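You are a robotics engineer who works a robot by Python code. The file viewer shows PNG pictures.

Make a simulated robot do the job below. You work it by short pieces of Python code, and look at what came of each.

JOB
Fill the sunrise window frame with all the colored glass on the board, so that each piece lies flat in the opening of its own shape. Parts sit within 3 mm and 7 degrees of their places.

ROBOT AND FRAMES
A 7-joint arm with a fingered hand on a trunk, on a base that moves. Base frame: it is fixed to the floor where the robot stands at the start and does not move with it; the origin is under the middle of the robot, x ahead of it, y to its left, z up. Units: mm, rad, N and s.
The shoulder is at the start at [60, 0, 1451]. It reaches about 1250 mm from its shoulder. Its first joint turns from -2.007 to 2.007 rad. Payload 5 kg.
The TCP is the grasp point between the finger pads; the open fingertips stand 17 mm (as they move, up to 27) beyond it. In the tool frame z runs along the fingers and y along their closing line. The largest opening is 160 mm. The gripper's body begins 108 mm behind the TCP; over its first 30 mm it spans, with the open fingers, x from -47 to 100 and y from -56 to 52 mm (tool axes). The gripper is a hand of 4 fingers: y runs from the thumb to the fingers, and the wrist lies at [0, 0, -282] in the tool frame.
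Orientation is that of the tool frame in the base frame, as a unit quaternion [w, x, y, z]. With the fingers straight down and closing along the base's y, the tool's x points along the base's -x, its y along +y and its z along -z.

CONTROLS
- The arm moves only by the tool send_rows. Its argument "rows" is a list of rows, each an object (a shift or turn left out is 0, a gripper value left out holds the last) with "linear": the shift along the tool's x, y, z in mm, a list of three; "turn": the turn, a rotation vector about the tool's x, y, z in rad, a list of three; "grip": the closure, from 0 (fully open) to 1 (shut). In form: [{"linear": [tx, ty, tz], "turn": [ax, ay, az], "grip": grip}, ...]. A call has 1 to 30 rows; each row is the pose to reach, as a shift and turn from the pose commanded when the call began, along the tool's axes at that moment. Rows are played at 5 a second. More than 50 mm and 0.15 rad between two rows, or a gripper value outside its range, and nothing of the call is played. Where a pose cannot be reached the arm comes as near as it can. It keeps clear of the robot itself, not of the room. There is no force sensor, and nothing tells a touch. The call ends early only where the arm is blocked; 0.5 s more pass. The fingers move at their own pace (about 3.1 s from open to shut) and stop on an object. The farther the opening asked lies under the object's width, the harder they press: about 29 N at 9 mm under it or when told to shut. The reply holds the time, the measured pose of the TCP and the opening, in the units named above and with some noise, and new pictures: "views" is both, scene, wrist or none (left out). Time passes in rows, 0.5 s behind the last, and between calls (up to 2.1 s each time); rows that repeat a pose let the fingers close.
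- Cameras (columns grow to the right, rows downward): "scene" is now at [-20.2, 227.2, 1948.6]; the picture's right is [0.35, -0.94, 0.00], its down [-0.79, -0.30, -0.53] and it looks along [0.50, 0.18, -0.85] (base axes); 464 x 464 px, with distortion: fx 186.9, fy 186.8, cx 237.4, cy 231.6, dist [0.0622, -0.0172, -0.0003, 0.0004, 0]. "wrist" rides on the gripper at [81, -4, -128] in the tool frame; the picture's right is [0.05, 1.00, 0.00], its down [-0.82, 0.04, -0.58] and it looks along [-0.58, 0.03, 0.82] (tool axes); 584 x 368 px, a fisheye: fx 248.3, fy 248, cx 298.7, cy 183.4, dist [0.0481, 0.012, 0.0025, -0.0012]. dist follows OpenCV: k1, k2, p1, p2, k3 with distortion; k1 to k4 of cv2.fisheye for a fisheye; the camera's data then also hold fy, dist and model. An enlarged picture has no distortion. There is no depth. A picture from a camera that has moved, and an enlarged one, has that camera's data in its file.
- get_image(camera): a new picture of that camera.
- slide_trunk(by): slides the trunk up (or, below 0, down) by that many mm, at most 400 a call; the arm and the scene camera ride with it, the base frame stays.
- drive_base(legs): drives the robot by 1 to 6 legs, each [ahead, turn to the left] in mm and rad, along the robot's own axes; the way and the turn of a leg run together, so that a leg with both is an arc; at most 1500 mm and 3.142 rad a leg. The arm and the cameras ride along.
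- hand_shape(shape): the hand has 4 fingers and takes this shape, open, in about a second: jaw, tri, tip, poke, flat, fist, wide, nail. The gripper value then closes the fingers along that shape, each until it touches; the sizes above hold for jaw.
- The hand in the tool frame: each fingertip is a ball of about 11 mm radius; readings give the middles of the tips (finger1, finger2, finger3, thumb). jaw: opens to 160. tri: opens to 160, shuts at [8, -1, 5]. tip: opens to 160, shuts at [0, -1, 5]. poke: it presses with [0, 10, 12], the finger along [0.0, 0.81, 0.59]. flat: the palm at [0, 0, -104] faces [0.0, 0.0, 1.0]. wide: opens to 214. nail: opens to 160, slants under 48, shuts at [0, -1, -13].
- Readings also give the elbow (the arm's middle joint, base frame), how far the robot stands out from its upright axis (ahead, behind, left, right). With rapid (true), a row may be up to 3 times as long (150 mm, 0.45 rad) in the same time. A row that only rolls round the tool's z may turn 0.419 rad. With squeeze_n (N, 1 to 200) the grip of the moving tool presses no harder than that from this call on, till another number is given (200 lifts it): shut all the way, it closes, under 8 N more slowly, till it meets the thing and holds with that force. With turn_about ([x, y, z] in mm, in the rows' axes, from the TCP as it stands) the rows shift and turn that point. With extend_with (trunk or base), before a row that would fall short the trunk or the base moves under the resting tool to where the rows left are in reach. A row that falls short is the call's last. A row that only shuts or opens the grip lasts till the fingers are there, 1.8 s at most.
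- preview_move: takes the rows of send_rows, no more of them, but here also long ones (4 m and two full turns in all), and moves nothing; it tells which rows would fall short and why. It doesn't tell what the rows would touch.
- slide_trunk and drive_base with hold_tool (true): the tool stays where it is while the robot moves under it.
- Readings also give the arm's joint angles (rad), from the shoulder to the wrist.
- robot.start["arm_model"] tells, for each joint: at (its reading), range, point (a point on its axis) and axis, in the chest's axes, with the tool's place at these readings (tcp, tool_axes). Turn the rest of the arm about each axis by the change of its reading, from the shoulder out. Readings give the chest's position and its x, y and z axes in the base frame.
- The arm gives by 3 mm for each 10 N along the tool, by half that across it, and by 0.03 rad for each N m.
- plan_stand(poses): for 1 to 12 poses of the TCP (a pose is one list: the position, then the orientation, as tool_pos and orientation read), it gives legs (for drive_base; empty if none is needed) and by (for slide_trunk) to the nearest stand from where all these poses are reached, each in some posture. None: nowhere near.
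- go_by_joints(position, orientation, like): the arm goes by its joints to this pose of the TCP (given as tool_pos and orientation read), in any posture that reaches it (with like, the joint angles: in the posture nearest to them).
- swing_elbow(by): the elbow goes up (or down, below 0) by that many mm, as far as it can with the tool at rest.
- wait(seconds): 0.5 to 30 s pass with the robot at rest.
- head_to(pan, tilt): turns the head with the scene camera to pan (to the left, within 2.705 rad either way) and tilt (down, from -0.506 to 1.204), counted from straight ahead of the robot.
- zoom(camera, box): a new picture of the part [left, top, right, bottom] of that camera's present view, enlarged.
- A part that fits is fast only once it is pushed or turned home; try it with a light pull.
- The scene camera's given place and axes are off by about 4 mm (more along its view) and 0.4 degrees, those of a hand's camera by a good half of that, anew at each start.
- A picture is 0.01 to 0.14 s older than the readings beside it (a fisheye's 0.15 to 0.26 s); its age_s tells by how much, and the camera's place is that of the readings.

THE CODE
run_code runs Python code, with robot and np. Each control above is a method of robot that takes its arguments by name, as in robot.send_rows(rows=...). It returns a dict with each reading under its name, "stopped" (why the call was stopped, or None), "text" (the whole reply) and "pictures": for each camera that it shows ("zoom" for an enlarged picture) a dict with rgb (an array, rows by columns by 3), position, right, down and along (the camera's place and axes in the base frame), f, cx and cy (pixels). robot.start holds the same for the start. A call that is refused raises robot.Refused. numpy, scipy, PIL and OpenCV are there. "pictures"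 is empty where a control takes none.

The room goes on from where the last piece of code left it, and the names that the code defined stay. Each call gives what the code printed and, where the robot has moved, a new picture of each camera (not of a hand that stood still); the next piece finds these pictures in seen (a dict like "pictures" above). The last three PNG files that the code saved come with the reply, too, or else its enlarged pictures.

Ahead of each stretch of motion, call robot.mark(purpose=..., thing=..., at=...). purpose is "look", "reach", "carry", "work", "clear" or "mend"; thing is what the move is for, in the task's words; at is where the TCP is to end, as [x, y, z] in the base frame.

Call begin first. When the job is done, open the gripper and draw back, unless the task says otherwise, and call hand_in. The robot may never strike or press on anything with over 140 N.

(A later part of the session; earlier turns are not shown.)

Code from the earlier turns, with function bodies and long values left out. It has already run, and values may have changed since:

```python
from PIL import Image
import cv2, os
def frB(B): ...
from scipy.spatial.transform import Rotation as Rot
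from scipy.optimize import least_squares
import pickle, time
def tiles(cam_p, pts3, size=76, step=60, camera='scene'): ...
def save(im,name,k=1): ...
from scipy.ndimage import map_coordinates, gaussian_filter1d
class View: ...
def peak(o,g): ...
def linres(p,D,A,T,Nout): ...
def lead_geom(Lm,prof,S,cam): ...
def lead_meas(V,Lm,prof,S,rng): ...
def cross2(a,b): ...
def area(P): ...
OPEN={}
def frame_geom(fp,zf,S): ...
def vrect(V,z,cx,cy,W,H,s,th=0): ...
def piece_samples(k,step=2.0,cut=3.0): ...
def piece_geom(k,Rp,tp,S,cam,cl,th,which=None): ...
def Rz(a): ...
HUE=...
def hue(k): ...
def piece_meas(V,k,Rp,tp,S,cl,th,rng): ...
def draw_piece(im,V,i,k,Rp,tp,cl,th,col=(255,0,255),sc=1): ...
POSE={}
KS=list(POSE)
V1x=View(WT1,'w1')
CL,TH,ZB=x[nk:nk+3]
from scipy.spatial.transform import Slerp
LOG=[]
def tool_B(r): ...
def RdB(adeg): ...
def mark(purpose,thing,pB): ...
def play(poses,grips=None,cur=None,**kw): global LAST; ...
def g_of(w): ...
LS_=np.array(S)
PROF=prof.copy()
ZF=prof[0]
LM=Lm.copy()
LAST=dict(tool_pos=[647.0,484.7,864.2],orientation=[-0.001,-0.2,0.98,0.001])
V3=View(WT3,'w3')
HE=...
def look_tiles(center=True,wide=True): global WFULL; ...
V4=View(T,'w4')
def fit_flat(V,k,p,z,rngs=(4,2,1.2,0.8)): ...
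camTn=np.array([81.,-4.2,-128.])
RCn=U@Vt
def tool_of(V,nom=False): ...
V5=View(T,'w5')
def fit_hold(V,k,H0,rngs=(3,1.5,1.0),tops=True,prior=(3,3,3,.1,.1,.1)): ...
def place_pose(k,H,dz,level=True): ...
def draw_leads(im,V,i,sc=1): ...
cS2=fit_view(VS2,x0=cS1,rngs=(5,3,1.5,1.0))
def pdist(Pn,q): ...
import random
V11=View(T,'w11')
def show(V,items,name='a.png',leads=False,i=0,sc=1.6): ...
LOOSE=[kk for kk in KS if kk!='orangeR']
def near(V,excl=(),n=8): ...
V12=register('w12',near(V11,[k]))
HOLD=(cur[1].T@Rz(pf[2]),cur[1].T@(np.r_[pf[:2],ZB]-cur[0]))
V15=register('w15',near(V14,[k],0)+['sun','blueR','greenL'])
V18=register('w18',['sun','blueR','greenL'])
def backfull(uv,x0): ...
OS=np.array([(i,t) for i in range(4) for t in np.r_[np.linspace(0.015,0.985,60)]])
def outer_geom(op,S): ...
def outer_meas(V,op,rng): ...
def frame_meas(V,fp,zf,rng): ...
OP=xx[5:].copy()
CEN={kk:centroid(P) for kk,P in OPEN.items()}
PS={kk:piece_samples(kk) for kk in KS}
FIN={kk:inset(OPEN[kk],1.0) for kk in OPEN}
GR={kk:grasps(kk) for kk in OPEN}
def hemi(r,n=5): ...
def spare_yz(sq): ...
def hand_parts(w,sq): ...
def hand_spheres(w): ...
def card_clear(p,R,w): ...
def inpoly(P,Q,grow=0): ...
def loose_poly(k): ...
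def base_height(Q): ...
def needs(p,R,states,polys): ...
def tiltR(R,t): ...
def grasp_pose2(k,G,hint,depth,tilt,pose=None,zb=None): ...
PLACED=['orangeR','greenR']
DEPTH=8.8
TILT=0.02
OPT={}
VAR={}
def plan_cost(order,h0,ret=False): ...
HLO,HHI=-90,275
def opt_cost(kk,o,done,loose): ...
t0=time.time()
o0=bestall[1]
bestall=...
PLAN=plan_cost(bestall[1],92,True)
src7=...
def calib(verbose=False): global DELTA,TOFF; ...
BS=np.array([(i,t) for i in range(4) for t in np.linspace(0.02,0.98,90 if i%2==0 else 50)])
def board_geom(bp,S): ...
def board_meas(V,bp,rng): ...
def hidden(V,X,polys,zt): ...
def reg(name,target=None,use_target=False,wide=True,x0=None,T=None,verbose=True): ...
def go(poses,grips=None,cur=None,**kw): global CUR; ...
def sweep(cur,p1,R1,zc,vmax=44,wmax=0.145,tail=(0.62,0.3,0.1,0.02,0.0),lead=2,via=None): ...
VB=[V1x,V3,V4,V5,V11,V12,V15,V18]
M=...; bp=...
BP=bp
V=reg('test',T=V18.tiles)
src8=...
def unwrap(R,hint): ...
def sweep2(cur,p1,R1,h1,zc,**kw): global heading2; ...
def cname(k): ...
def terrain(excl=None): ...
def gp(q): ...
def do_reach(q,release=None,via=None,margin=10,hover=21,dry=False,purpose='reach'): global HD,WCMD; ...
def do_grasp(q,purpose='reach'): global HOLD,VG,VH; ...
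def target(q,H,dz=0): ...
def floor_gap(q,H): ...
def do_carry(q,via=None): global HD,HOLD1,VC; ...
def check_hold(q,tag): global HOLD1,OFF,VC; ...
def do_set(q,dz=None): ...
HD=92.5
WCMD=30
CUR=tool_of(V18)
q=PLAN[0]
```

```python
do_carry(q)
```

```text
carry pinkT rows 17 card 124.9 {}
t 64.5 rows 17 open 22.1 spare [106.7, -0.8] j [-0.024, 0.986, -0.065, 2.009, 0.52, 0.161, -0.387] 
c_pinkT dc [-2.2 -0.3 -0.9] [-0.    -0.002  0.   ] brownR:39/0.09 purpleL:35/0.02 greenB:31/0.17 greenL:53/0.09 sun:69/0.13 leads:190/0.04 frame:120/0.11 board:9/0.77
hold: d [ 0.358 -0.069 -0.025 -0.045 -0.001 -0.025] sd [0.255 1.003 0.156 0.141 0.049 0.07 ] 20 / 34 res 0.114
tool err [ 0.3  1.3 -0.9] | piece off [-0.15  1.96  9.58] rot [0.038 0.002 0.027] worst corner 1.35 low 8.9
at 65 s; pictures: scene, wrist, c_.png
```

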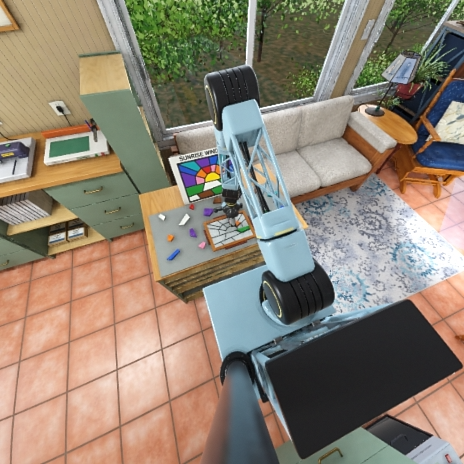

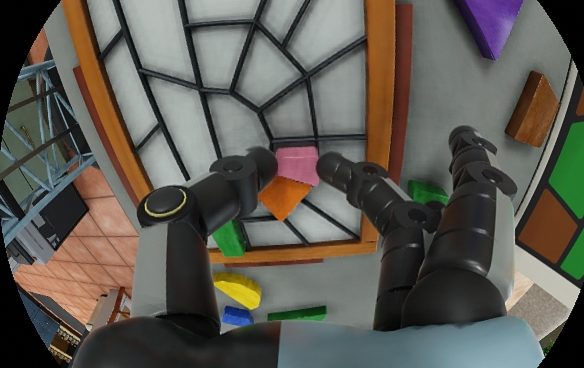

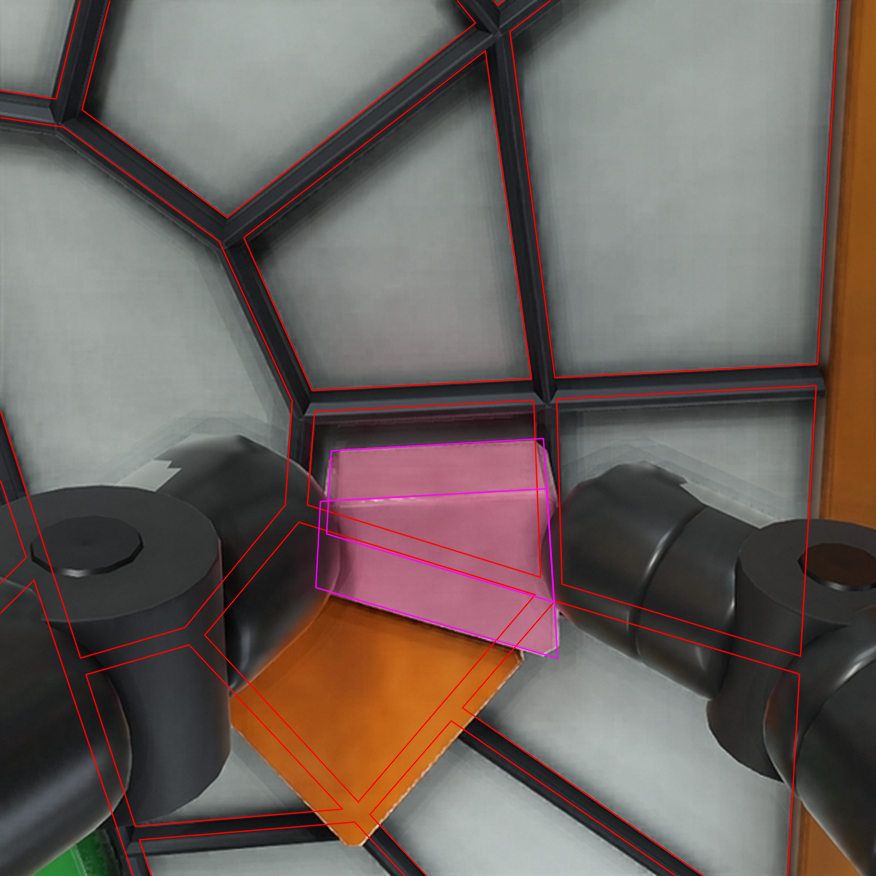

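```python
src9=r'''
def piece_meas(V,k,Rp,tp,S,cl,th,rng):
    X,T,N,fc=piece_geom(k,Rp,tp,S,V.p,cl,th); idx=[];D=[]
    hv=hue(k)-hue(k).mean(); white=k.startswith('white')
    if not white: hv/=np.linalg.norm(hv)
    for m,q in enumerate(V.profiles(X,T,N,rng)):
        if q is None: continue
        i,uv,nn,o,col,sc=q; lum=col.mean(1); ch=(col-lum[:,None])/np.sqrt(lum+25)[:,None]*11
        if white:
            F=np.c_[ch,lum*0.8]; a=F[:3].mean(0); b=F[-3:].mean(0)
            u=np.r_[0,0,0,1.] if np.linalg.norm(b[:3])<18 else np.r_[-b[:3]/np.linalg.norm(b[:3]),0]
            y=-(F@u)
        else:
            b=ch[-3:].mean(0); a=ch[:3].mean(0); u=hv
            if np.linalg.norm(b)>22 and a@hv>0.85*np.linalg.norm(a) and b@hv<0.93*np.linalg.norm(b): u=(a-b)/np.linalg.norm(a-b)
            y=-(ch@u)
        g=gaussian_filter1d(y,2.0,order=1); e,s_,j=peak(o,g)
        if e is None or s_<1.6: continue
        ji=max(j-7,0); jo=min(j+8,len(o)-1)
        if not white:
            cc=ch[ji]
            if cc@hv<0.85*np.linalg.norm(cc) or cc@hv<13: continue
            if np.linalg.norm(cc-ch[jo])<0.5*np.linalg.norm(cc): continue
        elif np.ptp(col[ji])>35 or lum[ji]<90: continue
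        idx.append(m); D.append(V.cray(i,uv+nn*e))
    return np.array(idx,int),np.array(D).reshape(-1,3)
def fit_hold(V,k,H0,rngs=(3,1.5,1.0),prior=(1,1,.3,.02,.05,.05)):
    pt,Rt=tool_of(V); x=np.zeros(6); S=PS[k]; cz=np.array([0,0,TH-2]); prior=np.array(prior)
    def pose(x):
        dR=Rot.from_rotvec(x[3:]).as_matrix(); Rh=dR@H0[0]; return Rh,H0[1]+H0[0]@cz-Rh@cz+x[:3]
    for rng in rngs:
        Rh,th_=pose(x); idx,D=piece_meas(V,k,Rt@Rh,pt+Rt@th_,S,CL,TH,rng)
        if len(idx)<10: return None
        def rs(x):
            Rh,th_=pose(x); return np.r_[linres(V.p,D@V.R,*piece_geom(k,Rt@Rh,pt+Rt@th_,S[idx],V.p,CL,TH)[:3])/0.25,np.tile(x/prior/6,36)]
        s=least_squares(rs,x,loss='cauchy' if rng<2.5 else 'soft_l1',x_scale=prior); x=s.x
    e=float(np.median(np.abs(s.fun[:len(idx)])))*0.25
    print('hold: d',np.round(x[:3],2),np.round(x[3:],3),len(idx),'/',len(S),'res',round(e,3)); V.hold_q=(len(idx)/len(S),e,x)
    return pose(x)
def check_hold(q,tag,V=None):
    global HOLD1,VC,OFF
    k=q['k']; VC=V=V or reg(tag+k); pt,Rt=tool_of(V); HOLD1=fit_hold(V,k,HOLD)
    if HOLD1 is None: show(V,[],'set.png',leads=True); raise AssertionError('piece not seen in the hand')
    Rp=Rt@HOLD1[0]; tp=pt+Rt@HOLD1[1]; OFF=(tp-np.r_[CEN[k],ZF],Rot.from_matrix(Rp).as_rotvec())
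    P=FIN[k]-CEN[k]; Xc=np.c_[P,0*P[:,0]]@Rp.T+tp
    E=np.roll(OPEN[k],-1,0)-OPEN[k]; E/=np.linalg.norm(E,axis=1,keepdims=True)
    over=float((-cross2(E[None],Xc[:,None,:2]-OPEN[k][None])).max()); V.over=over; V.low=Xc[:,2].min()-ZF
    print('tool err',np.round(pt-CUR[0],1),'| piece off',np.round(OFF[0],2),'rot',np.round(OFF[1],3),'overlap',round(over,2),'low',round(V.low,1))
    show(V,[(k,Rp,tp)],tag+'.png',leads=True,sc=1.5)
'''
exec(src9)
pt,Rt=tool_of(VG); pf,fr,e=fit_flat(VG,'pinkT',POSE['pinkT'],ZB); print(pf-POSE['pinkT'],fr,e); HOLD=(Rt.T@Rz(pf[2]),Rt.T@(np.r_[pf[:2],ZB]-pt))
fit_hold(VG,'pinkT',HOLD); check_hold(q,'c_',VC)
```

```text
[-3.60679832e-03 -5.07104664e-04 -7.26649100e-05] 0.8235294117647058 0.10075398910936428
hold: d [-0.03  0.   -0.16] [0.    0.025 0.003] 27 / 34 res 0.065
hold: d [ 0.13 -0.74 -0.15] [0.003 0.023 0.004] 28 / 34 res 0.077
tool err [ 0.3  1.3 -0.9] | piece off [-0.35  0.87  9.7 ] rot [-0.006  0.033 -0.002] overlap -0.12 low 9.1
at 65 s; pictures: c_.png
```

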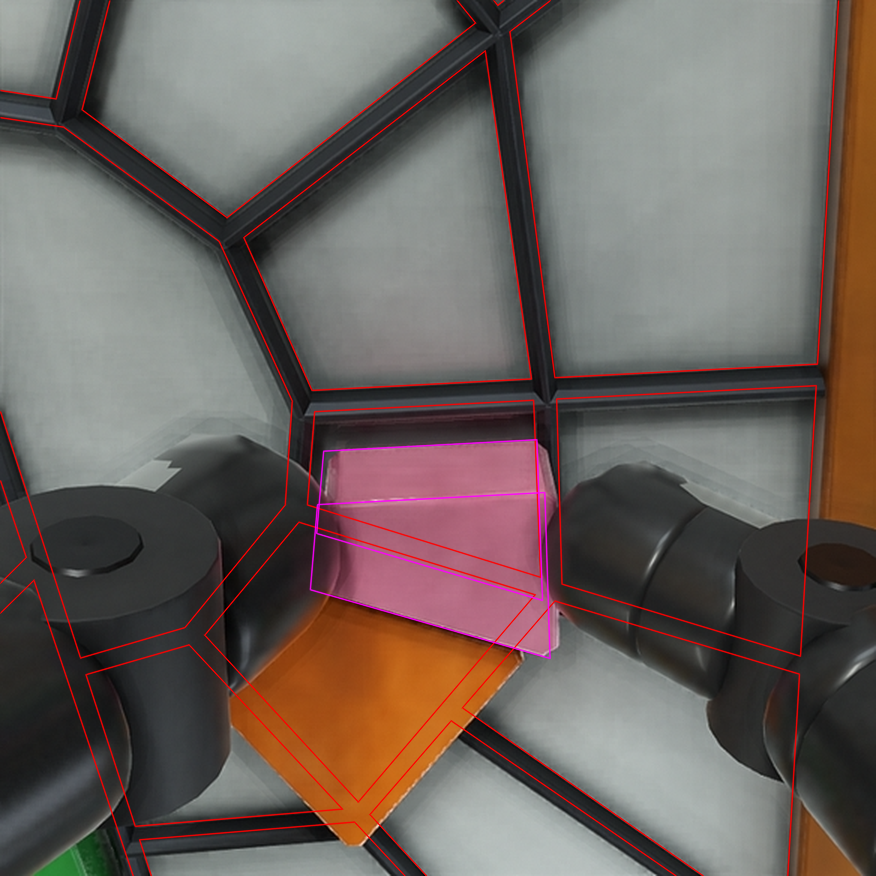

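```python
src10=r'''
_pm=piece_meas
def hand_hides(V,X,margin=1.3):
    if getattr(V,'tips',None) is None: return np.zeros(len(X),bool)
    pt,Rt=tool_of(V); D=(X-V.p)@Rt; L=np.linalg.norm(D,axis=1); D/=L[:,None]; out=np.zeros(len(X),bool)
    f=np.array(V.tips[1])+[0,-1.3,0.7]; f[0]=-1.5; t=np.array(V.tips[3])+[0,-1.3,0.7]; t[0]=-1.5
    for c,e,r in ((f,np.array([0,19,-20.5]),10.5),(t,np.array([0,-14,-23.]),12.4)):
        for s_,r2 in ((0,r),(.3,r),(.6,r+1),(1,r+5),(1.5,r+4),(2,r+5)):
            v=c+e*s_-camTn; out|=(np.linalg.norm(np.cross(D,v),axis=1)<r2+margin)&(D@v<L+4)
    return out
def piece_meas(V,k,Rp,tp,S,cl,th,rng):
    X=piece_geom(k,Rp,tp,S,V.p,cl,th)[0]; keep=np.where(~hand_hides(V,X))[0]
    if len(keep)==0: return np.zeros(0,int),np.zeros((0,3))
    idx,D=_pm(V,k,Rp,tp,S[keep],cl,th,rng); return keep[idx],D
_Vinit=View.__init__
def _vi(s,tl,name=''):
    _Vinit(s,tl,name); s.tips=None if name.startswith('S') else LAST['fingertips']
View.__init__=_vi
PS={kk:piece_samples(kk,step=1.0 if area(FIN[kk])<1200 else 1.5,cut=2.6) for kk in KS}
'''
exec(src10)
VG.tips=LOG[-2][1]['fingertips']; VC.tips=LAST['fingertips']
pt,Rt=tool_of(VG); pf,fr,e=fit_flat(VG,'pinkT',POSE['pinkT'],ZB); print(pf-POSE['pinkT'],fr,e); HOLD=(Rt.T@Rz(pf[2]),Rt.T@(np.r_[pf[:2],ZB]-pt))
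fit_hold(VG,'pinkT',HOLD); check_hold(q,'c_',VC)
```

```text
[-0.24451695 -0.04368953  0.00049986] 0.6986301369863014 0.06313521820474932
hold: d [-0.    0.31 -0.31] [-0.001  0.033  0.004] 51 / 73 res 0.055
hold: d [ 0.17 -0.79 -0.17] [-0.001  0.013  0.002] 49 / 73 res 0.034
tool err [ 0.3  1.3 -0.9] | piece off [-0.34  0.62  9.71] rot [-0.003  0.023  0.001] overlap -0.38 low 9.3
at 65 s; pictures: c_.png
```

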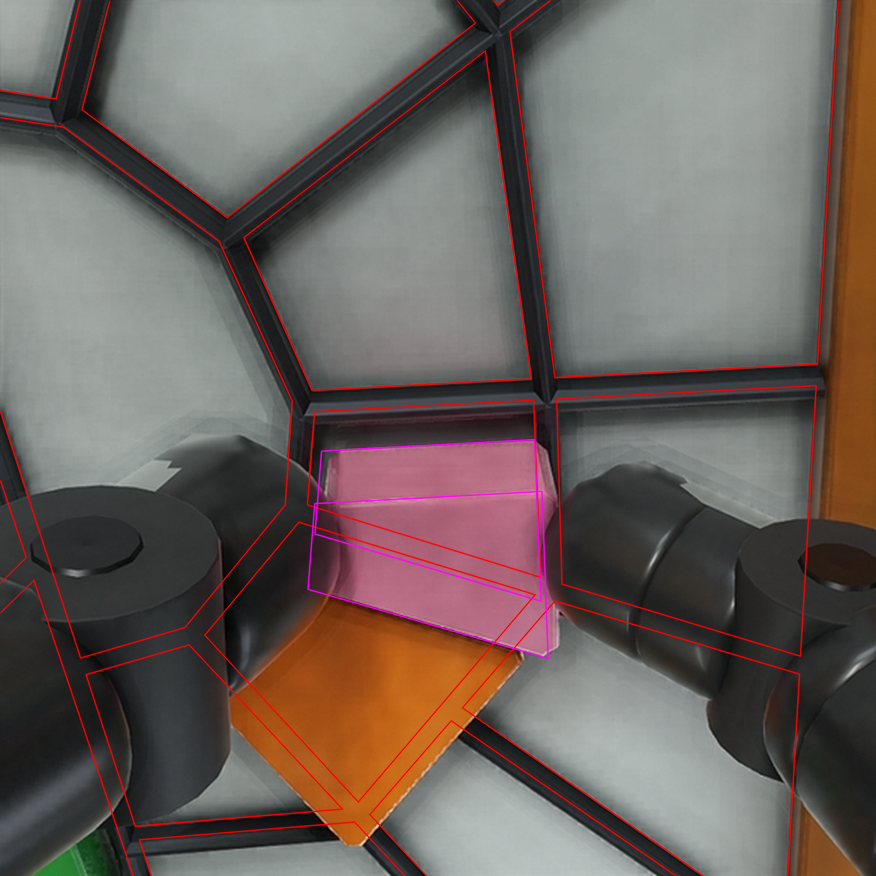

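```python
src11=r'''
hand_hides.__defaults__=(0.3,)
def fit_hold(V,k,H0,rngs=(3,1.5,1.0),prior=(1,0.5,.3,.02,.05,.05),quiet=False):
    pt,Rt=tool_of(V); x=np.zeros(7); S=PS[k]; cz=np.array([0,0,TH-2]); prior=np.r_[prior,0.2]
    def pose(x):
        dR=Rot.from_rotvec(x[3:6]).as_matrix(); Rh=dR@H0[0]; return Rh,H0[1]+H0[0]@cz-Rh@cz+x[:3]
    for rng in rngs:
        Rh,th_=pose(x); idx,D=piece_meas(V,k,Rt@Rh,pt+Rt@th_,S,CL,TH,rng)
        if len(idx)<10: return None
        def rs(x):
            Rh,th_=pose(x); return np.r_[(linres(V.p,D@V.R,*piece_geom(k,Rt@Rh,pt+Rt@th_,S[idx],V.p,CL,TH)[:3])-x[6])/0.3,np.tile(x/prior/6,36)]
        s=least_squares(rs,x,loss='cauchy' if rng<2.5 else 'soft_l1',x_scale=prior); x=s.x
    e=float(np.median(np.abs(s.fun[:len(idx)])))*0.3; cnt=[int((S[idx,0]==i).sum()) for i in range(len(OPEN[k]))]
    if not quiet: print('hold: d',np.round(x[:3],2),np.round(x[3:6],3),'bias',round(x[6],2),cnt,'res',round(e,3))
    V.hold_q=(len(idx)/len(S),e,x); V.pts=(idx,D); return pose(x)
def grasp_hold(V,k,pose):
    pt,Rt=tool_of(V); H0=(Rt.T@Rz(pose[2]),Rt.T@(np.r_[pose[:2],ZB]-pt))
    H=fit_hold(V,k,H0,prior=(2,0.8,.05,.004,.004,.08)); R=Rt@H[0]; t=pt+Rt@H[1]
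    return H,np.r_[t[:2],pose[2]+Rot.from_matrix(R@Rz(pose[2]).T).as_rotvec()[2]]
def show(V,items,name='a.png',leads=False,i=0,sc=1.6):
    t=V.tiles[i]['rgb']; im=np.array(Image.fromarray(t).resize((int(584*sc),int(584*sc)),Image.LANCZOS)); sc=int(584*sc)/584
    if leads: draw_leads(im,V,i,sc)
    for k,R,t_ in items: draw_piece(im,V,i,k,R,t_,CL,TH,sc=sc)
    if hasattr(V,'pts'):
        tt=V.tiles[i]
        for d in V.pts[1]: cv2.circle(im,(int(((tt['cx']+tt['f']*d[0]/d[2])+.5)*sc),int(((tt['cy']+tt['f']*d[1]/d[2])+.5)*sc)),1,(0,255,255),-1)
    save(im,name)
def do_grasp(q,purpose='reach'):
    global HOLD,VG,VH
    k=q['k']; VH=V=reg('h_'+k,k); pf,fr,e=fit_flat(V,k,POSE[k],ZB); d=pf-POSE[k]
    print('piece moved',np.round(d[:2],1),round(np.degrees(d[2]),1),'seen',round(fr,2),'res',round(e,2))
    show(V,[(k,Rz(pf[2]),np.r_[pf[:2],ZB])],'hover.png',sc=1)
    assert fr>0.45 and e<0.35 and np.linalg.norm(d[:2])<4 and abs(d[2])<0.1 and not V.bad,'look first'
    POSE[k]=pf; cur=tool_of(V); print('hover err',np.round(cur[0]-CUR[0],1)); pG,Rg,hd,wo=gp(q); pG=pG-[0,0,0.4]
    path=[(np.r_[(cur[0]+(pG-cur[0])*f)[:2],cur[0][2]+(pG-cur[0])[2]*fz],Slerp([0,1],Rot.from_matrix([cur[1],Rg]))(f).as_matrix()) for f,fz in [(.6,.25),(1,.6),(1,.88),(1,1)]]+[(pG,Rg)]*2
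    go(path,[None]*4+[1.0,1.0],cur=cur,squeeze_n=q['sq']); pG=pG+[0,0,0.4]
    VG=V=reg('g_'+k,k); pt,Rt=tool_of(V); HOLD,pf=grasp_hold(V,k,POSE[k]); d=pf-POSE[k]; fr,e,_=V.hold_q
    tips=LAST['fingertips']; gap=tips[1][1]-tips[3][1]-22.9; q['gap']=gap; q['got']=q.get('depth',DEPTH)-(pt-pG)[2]
    print('grasp err',np.round(pt-pG,1),'depth',round(q['got'],1),'gap',round(gap,1),'of',round(wo,1),'piece moved',np.round(d[:2],1),round(np.degrees(d[2]),1),'seen',round(fr,2),'res',round(e,2))
    POSE[k]=pf; show(V,[(k,Rt@HOLD[0],pt+Rt@HOLD[1])],'grasp.png',sc=1)
    assert wo-7<gap<wo+2 and fr>0.35 and e<0.35 and q['got']>7.2,'look at the grip'
'''
exec(src11)
PS={kk:piece_samples(kk,step=0.8 if area(FIN[kk])<1200 else 1.4,cut=1.8 if area(FIN[kk])<1200 else 2.6) for kk in KS}
VH.tips=LOG[-3][1]['fingertips']; ph,fr,e=fit_flat(VH,'pinkT',POSE['pinkT'],ZB); HOLD,pf=grasp_hold(VG,'pinkT',ph); print(ph,pf)
pt,Rt=tool_of(VG); show(VG,[('pinkT',Rt@HOLD[0],pt+Rt@HOLD[1])],'grasp.png',sc=1.5)
check_hold(q,'c_',VC)
```

```text
hold: d [-1.11  0.37 -0.  ] [ 0.001  0.    -0.015] bias 0.13 [28, 0, 35, 10] res 0.042
[-186.02126027 -165.81302159    5.12311741] [-185.37392412 -166.7874916     5.13816338]
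hold: d [ 0.03 -0.09 -0.04] [0.007 0.015 0.005] bias 0.23 [28, 0, 35, 8] res 0.024
tool err [ 0.3  1.3 -0.9] | piece off [-0.01  1.74  9.6 ] rot [-0.011  0.026 -0.004] overlap 0.78 low 9.1
at 65 s; pictures: grasp.png, c_.png
```

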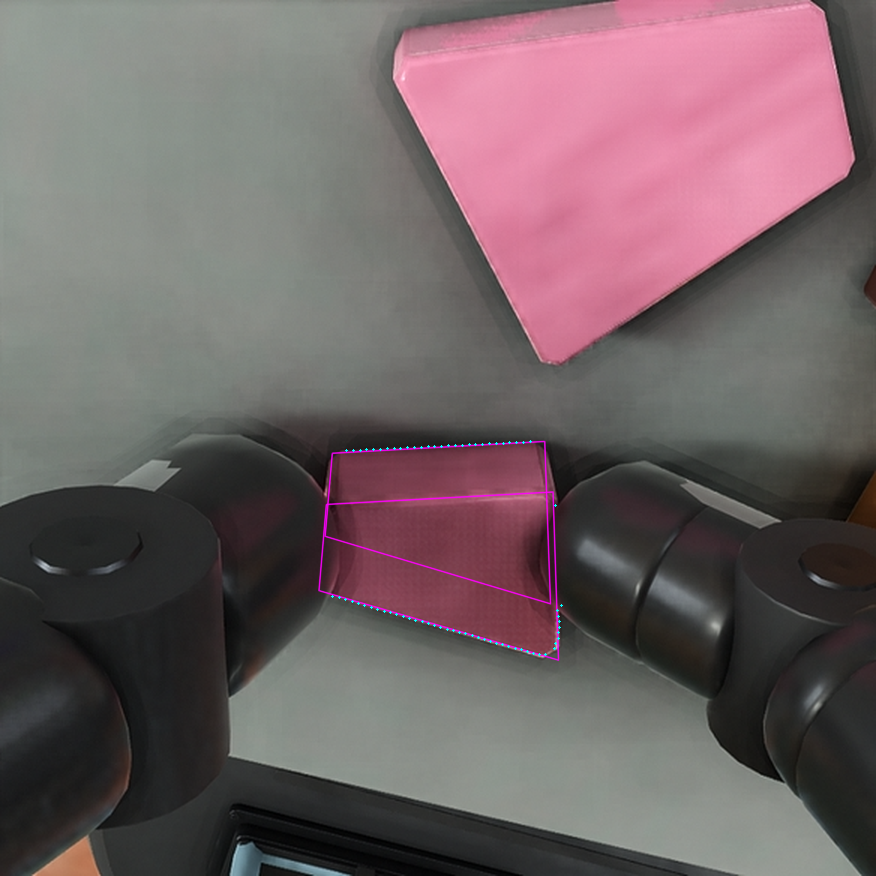

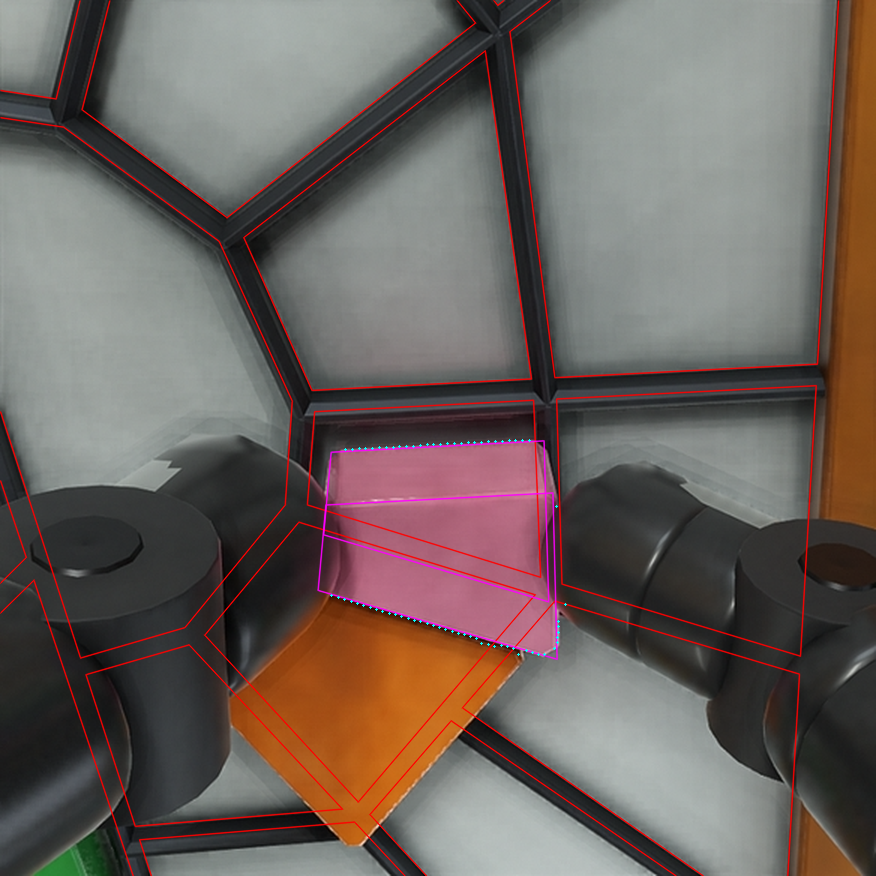

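```python
do_set(q)
```

```text
set pinkT dz 0.3
t 66.0 rows 5 open 22.1 spare [106.7, -0.8] j [-0.035, 1.004, -0.072, 1.998, 0.515, 0.162, -0.382] 
s_pinkT dc [-1.  -0.7 -1.4] [ 0.003 -0.001  0.001] brownR:36/0.06 purpleL:53/0.02 greenB:14/0.17 greenL:66/0.08 sun:103/0.16 purpleT:11/0.18 leads:206/0.04 frame:114/0.15 board:11/0.98
hold: d [-0.07  0.22 -0.08] [-0.008  0.054  0.028] bias 0.54 [28, 5, 33, 7] res 0.056
tool err [ 0.1 -0.4  0.4] | piece off [-0.16  0.19  0.78] rot [-0.001  0.057 -0.018] overlap -0.59 low -0.1
at 66 s; pictures: scene, wrist, s_.png
```

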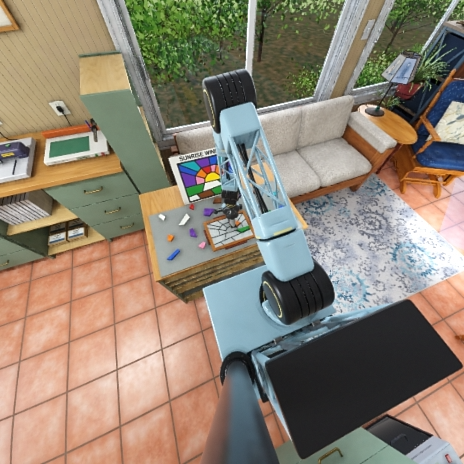

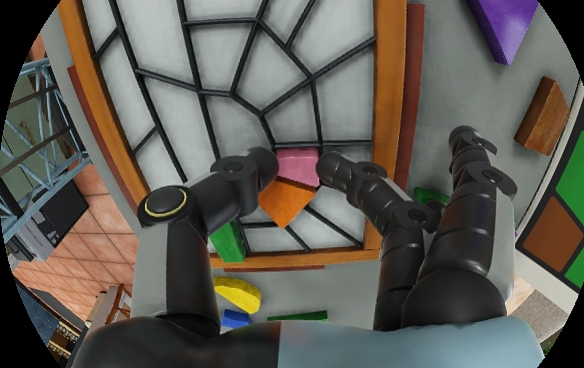

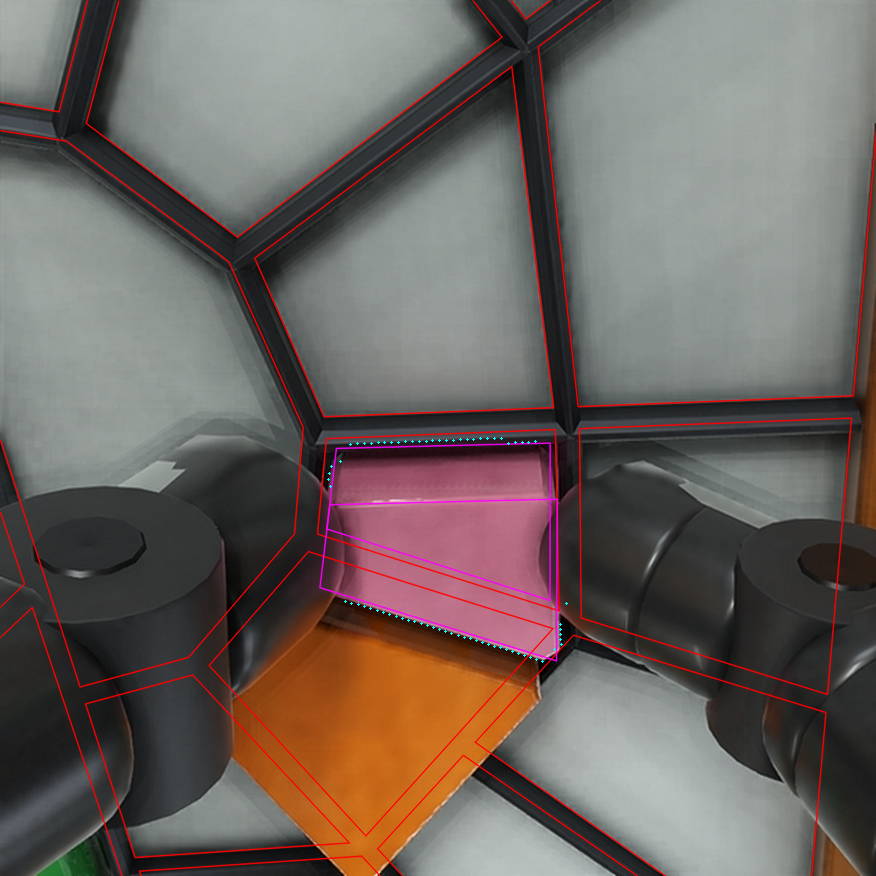

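```python
src12=r'''
_pm2=piece_meas
TOPS=False
def piece_meas(V,k,Rp,tp,S,cl,th,rng):
    if TOPS and abs(tp[2]-ZF)<7 and np.linalg.norm(tp[:2]-CEN[k])<8:
        keep=np.where(~piece_geom(k,Rp,tp,S,V.p,cl,th)[3])[0]
        if len(keep)==0: return np.zeros(0,int),np.zeros((0,3))
        idx,D=_pm2(V,k,Rp,tp,S[keep],cl,th,rng); return keep[idx],D
    return _pm2(V,k,Rp,tp,S,cl,th,rng)
TOPS=True
def let_go(q,extra=9):
    """open, then rise a little; the following reach goes on from there"""
    global WCMD
    WCMD=q['gap']+extra; PLACED.append(q['k']); mark('clear',cname(q['k']),CUR[0]+[0,0,20])
    go([CUR],[g_of(WCMD)],squeeze_n=200)
def scene_check(name='frame.png',c=(6,-70),size=(300,230),s=4):
    global VS
    SF=robot.get_image(camera='scene')['pictures']['scene']
    T=tiles(SF,frB([[-140,-180,785],[150,-180,785],[150,40,790],[-140,40,790]]),size=76,step=30); VS=View(T,'S')
    VS.set(cS2); im=vrect(VS,ZF+TH,c[0],c[1],size[0],size[1],s).copy()
    for kk in PLACED:
        P=FIN[kk]; cv2.polylines(im,[np.int32(np.c_[(P[:,0]-c[0])*s+(im.shape[1]-1)/2,(im.shape[0]-1)/2-(P[:,1]-c[1])*s]*16)],True,(255,0,255),1,cv2.LINE_AA,4)
    save(im,name)
'''
exec(src12)
let_go(q); q=PLAN[1]; do_reach(q); do_grasp(q)
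```

```text
t 67.5 rows 1 open 32.2 spare [122.3, -13.7] j [-0.033, 1.007, -0.07, 1.998, 0.515, 0.161, -0.384] 
reach pinkL rows 13 hd 43 w 48.3 card 122.8 {'base': -0.1}
t 70.3 rows 13 open 46.0 spare [125.4, -14.7] j [-0.51, 0.946, -0.115, 2.131, 1.009, 0.11, 0.23] 
h_pinkL dc [-2.6 -0.6  0.3] [-0.001  0.     0.001] purpleR:110/0.07 blueL:70/0.07 leads:169/0.06 frame:42/0.21 board:36/0.77
piece moved [-0.1 -0.1] 0.3 seen 1.0 res 0.13
Traceback (most recent call last):
  File "code66", line 27, in <module>
    let_go(q); q=PLAN[1]; do_reach(q); do_grasp(q)
                                       ~~~~~~~~^^^
AssertionError: look first
at 70 s; pictures: scene, wrist, hover.png
```

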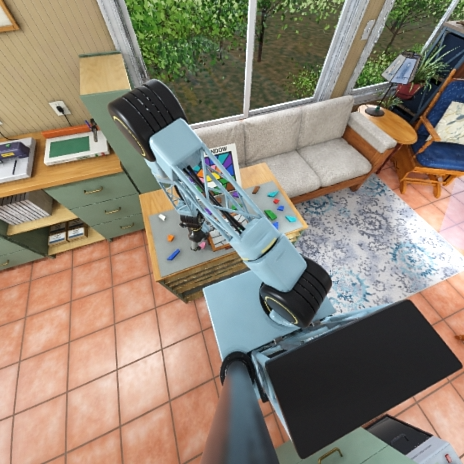

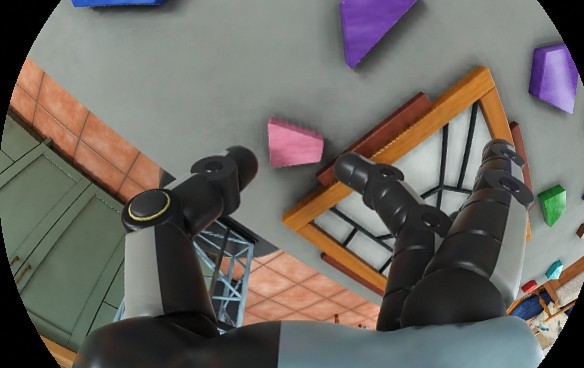

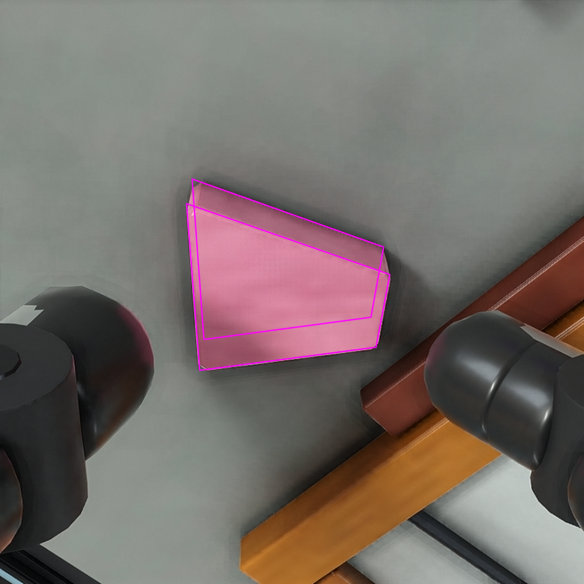

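```python
exec(src7[src7.index('def reg('):src7.index('def go(')].replace("board_geom(BP,BS[idx])),0.3)","board_geom(BP,BS[idx])),0.7)").replace("if q[2]>0.55 and q[1]>25","if q[2]>0.55 and q[1]>25 and q[0]!='board'"))
do_grasp(q); do_carry(q)
```

```text
h_pinkL dc [-2.7 -0.7  0.2] [-0.    -0.001  0.   ] purpleR:110/0.07 blueL:70/0.07 leads:157/0.07 frame:57/0.23 board:36/0.76
piece moved [-0.1 -0.1] 0.2 seen 1.0 res 0.13
hover err [-1.  -0.1  2. ]
t 73.6 rows 6 open 34.1 spare [104.8, -1.1] j [-0.435, 0.99, -0.037, 2.114, 1.007, 0.042, 0.209] 
g_pinkL dc [-2.8 -0.8  0.1] [-0.006 -0.     0.003] purpleR:99/0.06 blueL:48/0.06 leads:54/0.19 frame:46/0.10 board:31/0.37
hold: d [-0.37  0.31 -0.  ] [-0.004  0.001  0.006] bias 0.23 [20, 42, 1, 47] res 0.062
grasp err [-0.1 -0.1 -0.8] depth 9.6 gap 33.6 of 38.3 piece moved [ 0.5 -0. ] -0.3 seen 0.75 res 0.06
carry pinkL rows 15 card 221.1 {'base': 0.6, 'orangeR': 2.6}
t 76.9 rows 15 open 33.7 spare [104.8, -1.1] j [-0.347, 0.991, -0.271, 2.107, 1.365, 0.25, 0.588] 
c_pinkL dc [-0.9 -0.4 -1. ] [ 0.001  0.001 -0.001] purpleR:85/0.11 blueL:53/0.09 sun:28/0.28 leads:175/0.05 frame:110/0.08 board:19/0.98
hold: d [ 0.02  0.04 -0.04] [-0.021  0.007 -0.006] bias 0.22 [20, 42, 2, 47] res 0.024
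tool err [ 2.7 -0.5 -0.9] | piece off [ 3.01 -0.35  9.64] rot [ 0.013 -0.015  0.004] overlap 2.04 low 9.2
at 77 s; pictures: scene, wrist, hover.png, grasp.png, c_.png
```

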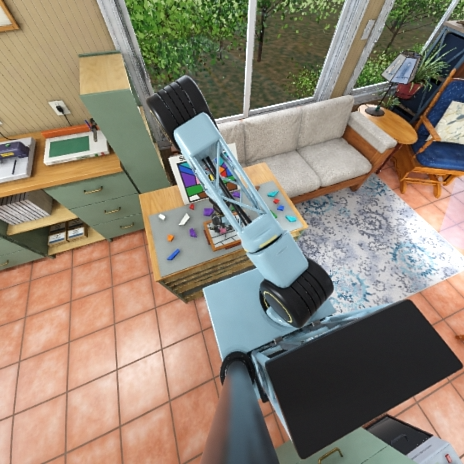

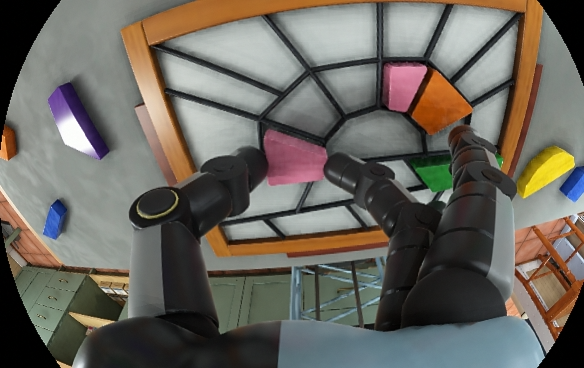

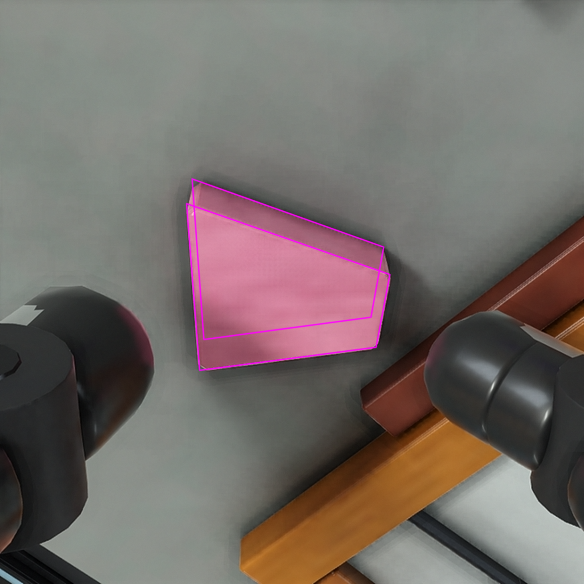

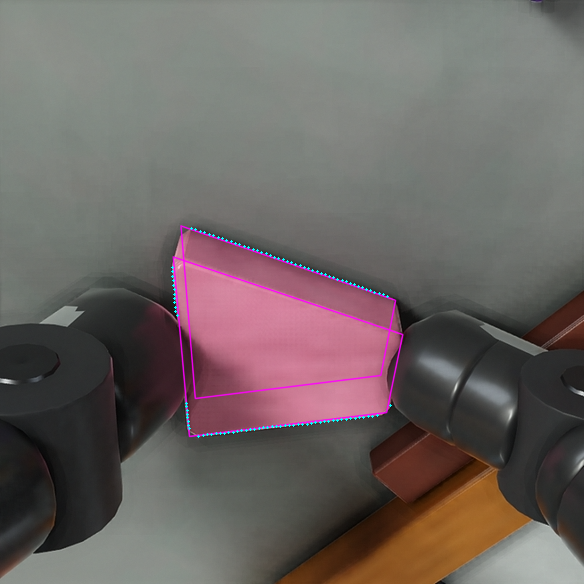

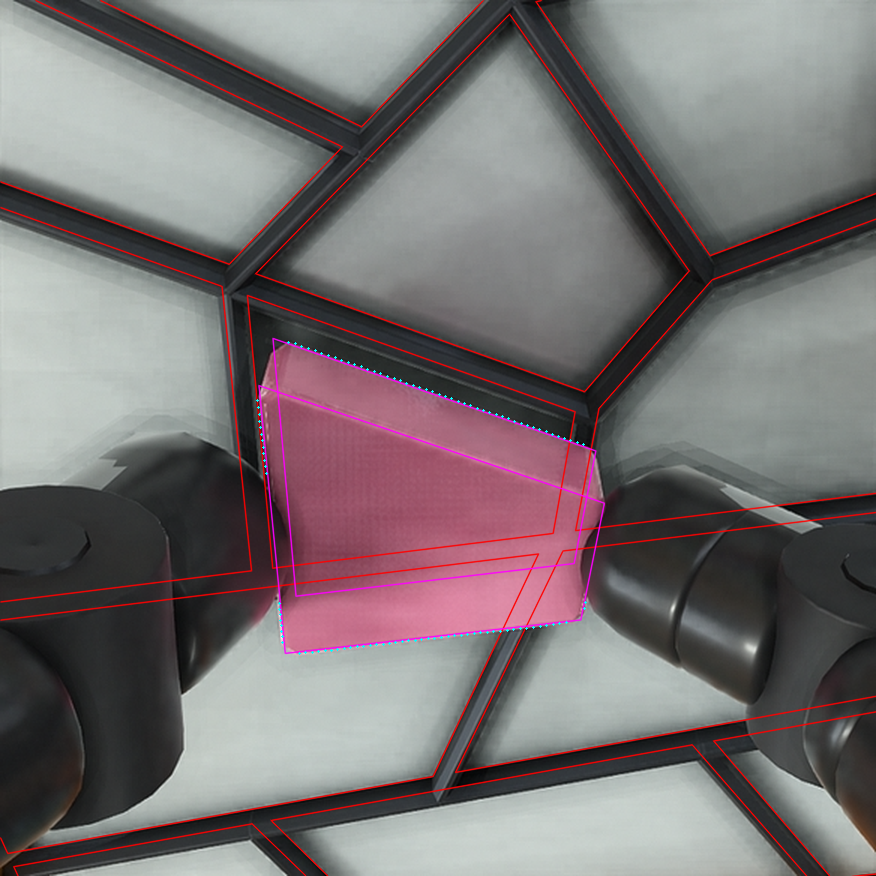

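```python
src13=r'''
def do_set(q,dz=None,fr=((.7,.15),(1,.4),(1,.7),(1,.92),(1,1))):
    k=q['k']; d,nd=floor_gap(q,HOLD1); dz=d+0.3 if dz is None else dz; cur=tool_of(VC); pP,RP=target(q,HOLD1,dz)
    path=[(np.r_[(cur[0]+(pP-cur[0])*f)[:2],cur[0][2]+(pP-cur[0])[2]*fz],Slerp([0,1],Rot.from_matrix([cur[1],RP]))(f).as_matrix()) for f,fz in fr]
    print('set',k,'dz',round(dz,1)); go(path,cur=cur); check_hold(q,'s_'); q['dz']=dz
def set_down(q):
    d,nd=floor_gap(q,HOLD1)
    assert np.abs(VC.hold_q[2][3:5]).max()<0.07 and VC.hold_q[1]<0.3 and not VC.bad,'piece shifted in the hand'
    if np.linalg.norm(OFF[0][:2])>2.0 and d<5.5:
        do_set(q,6.6,fr=((.6,.3),(.95,.75),(1,1))); do_set(q,fr=((.8,.25),(1,.65),(1,.92),(1,1)))
    else: do_set(q)
'''
exec(src13)
print(Rot.from_matrix(tool_of(VC)[1]@CUR[1].T).as_rotvec())
set_down(q)
```

```text
[ 0.0070488  -0.00223019 -0.00225097]
set pinkL dz 6.6
t 77.9 rows 3 open 33.7 spare [104.8, -1.1] j [-0.365, 1.005, -0.284, 2.094, 1.346, 0.267, 0.628] 
s_pinkL dc [ 0.2 -0.4  0.3] [ 0.001  0.001 -0.   ] purpleR:87/0.10 blueL:64/0.08 sun:18/0.36 leads:178/0.05 frame:108/0.08
hold: d [-0.22  0.01 -0.06] [-0.014  0.023 -0.005] bias 0.14 [19, 42, 2, 0] res 0.018
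tool err [-0.2  0.4 -0.2] | piece off [-0.35  0.35  6.42] rot [ 0.022 -0.008 -0.007] overlap -0.5 low 6.0
set pinkL dz 3.0
t 79.0 rows 4 open 33.7 spare [104.8, -1.1] j [-0.356, 1.009, -0.274, 2.094, 1.354, 0.257, 0.607] 
s_pinkL dc [-2.7 -0.2 -0.3] [0.    0.001 0.   ] purpleR:82/0.11 blueL:51/0.06 sun:15/0.28 leads:171/0.05 frame:105/0.08
hold: d [-0.24 -0.01 -0.06] [-0.015  0.026 -0.006] bias 0.14 [19, 42, 2, 0] res 0.017
tool err [ 0.  -0.2  0.4] | piece off [ 0.08 -0.2   3.38] rot [ 0.025 -0.013  0.004] overlap -0.73 low 2.8
at 79 s; pictures: scene, wrist, s_.png
```

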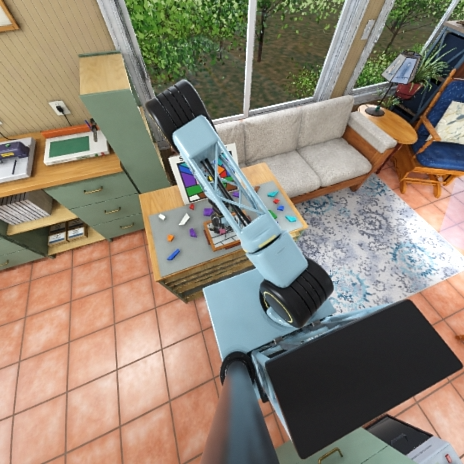

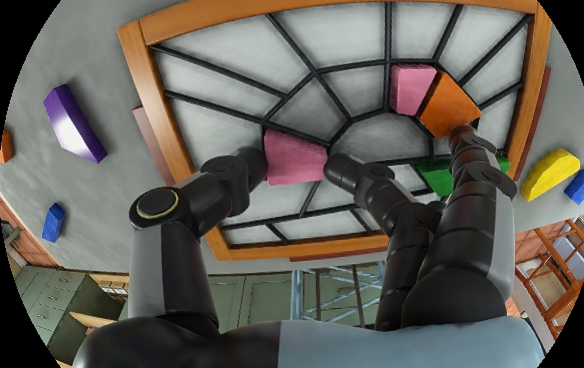

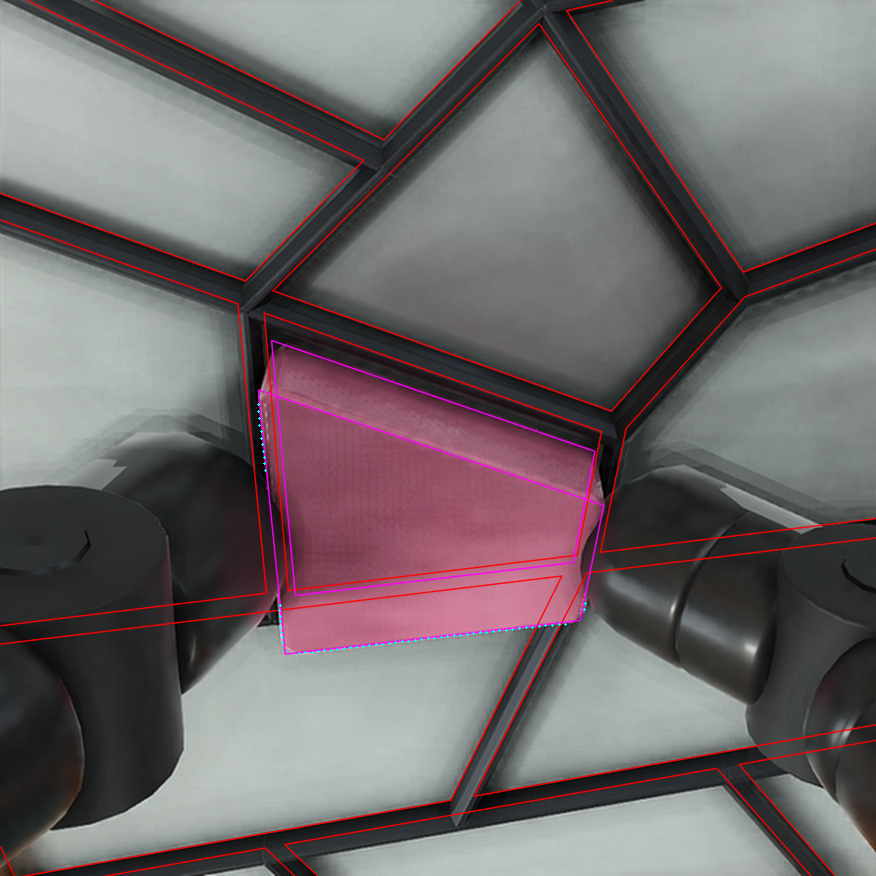

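```python
let_go(q); q=PLAN[2]; do_reach(q); do_grasp(q); do_carry(q)
```

```text
t 80.2 rows 1 open 40.6 spare [104.8, -1.1] j [-0.356, 1.009, -0.274, 2.094, 1.353, 0.257, 0.607] 
reach brownR rows 13 hd -26 w 59.9 card 16.2 {}
t 83.9 rows 13 open 59.1 spare [122.8, -12.8] j [-0.424, 1.29, -0.658, 1.414, 0.981, 0.794, 1.403] 
h_brownR dc [ 0.4 -1.  -0.1] [ 0.004  0.    -0.   ] redR:13/0.39 purpleL:141/0.04 greenB:29/0.10 purpleT:107/0.06 leads:199/0.07 frame:24/0.07
piece moved [-0.2 -0.2] 0.2 seen 0.8 res 0.03
hover err [ 0.  -0.2 -0.9]
t 86.2 rows 6 open 45.4 spare [114.8, -6.7] j [-0.426, 1.33, -0.667, 1.384, 0.995, 0.801, 1.421] 
g_brownR dc [-2.4 -0.2  0.8] [ 0.003 -0.001  0.001] redR:70/0.16 purpleL:141/0.09 greenB:11/0.07 purpleT:107/0.09 leads:181/0.07 frame:14/0.05
hold: d [-0.19  0.61  0.  ] [-0.004  0.001 -0.012] bias -0.07 [12, 38, 14, 11] res 0.074
grasp err [-0.8  0.1  0.8] depth 8.0 gap 45.5 of 49.9 piece moved [ 0.5 -0.5] 0.7 seen 0.65 res 0.07
carry brownR rows 16 card 21.5 {'base': 3.9, 'sun': 0.2}
t 90.5 rows 16 open 0.0 spare [100.2, 2.1] j [-0.094, 0.995, -0.316, 2.227, 1.751, 0.291, -0.07] 
c_brownR dc [-0.8 -2.6  0.3] [ 0.001 -0.002 -0.   ] greenL:25/0.01 sun:103/0.08 blueR:85/0.09 leads:205/0.04 frame:79/0.08 board:18/1.06
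hold: d [-2.99  0.13 -0.17] [-0.005 -0.069  0.023] bias 0.13 [0, 16, 0, 0] res 0.017
tool err [ 1.  -1.4 -0.2] | piece off [ 0.33 -5.06 10.47] rot [-0.059  0.035 -0.022] overlap 4.61 low 8.2
at 91 s; pictures: scene, wrist, hover.png, grasp.png, c_.png
```

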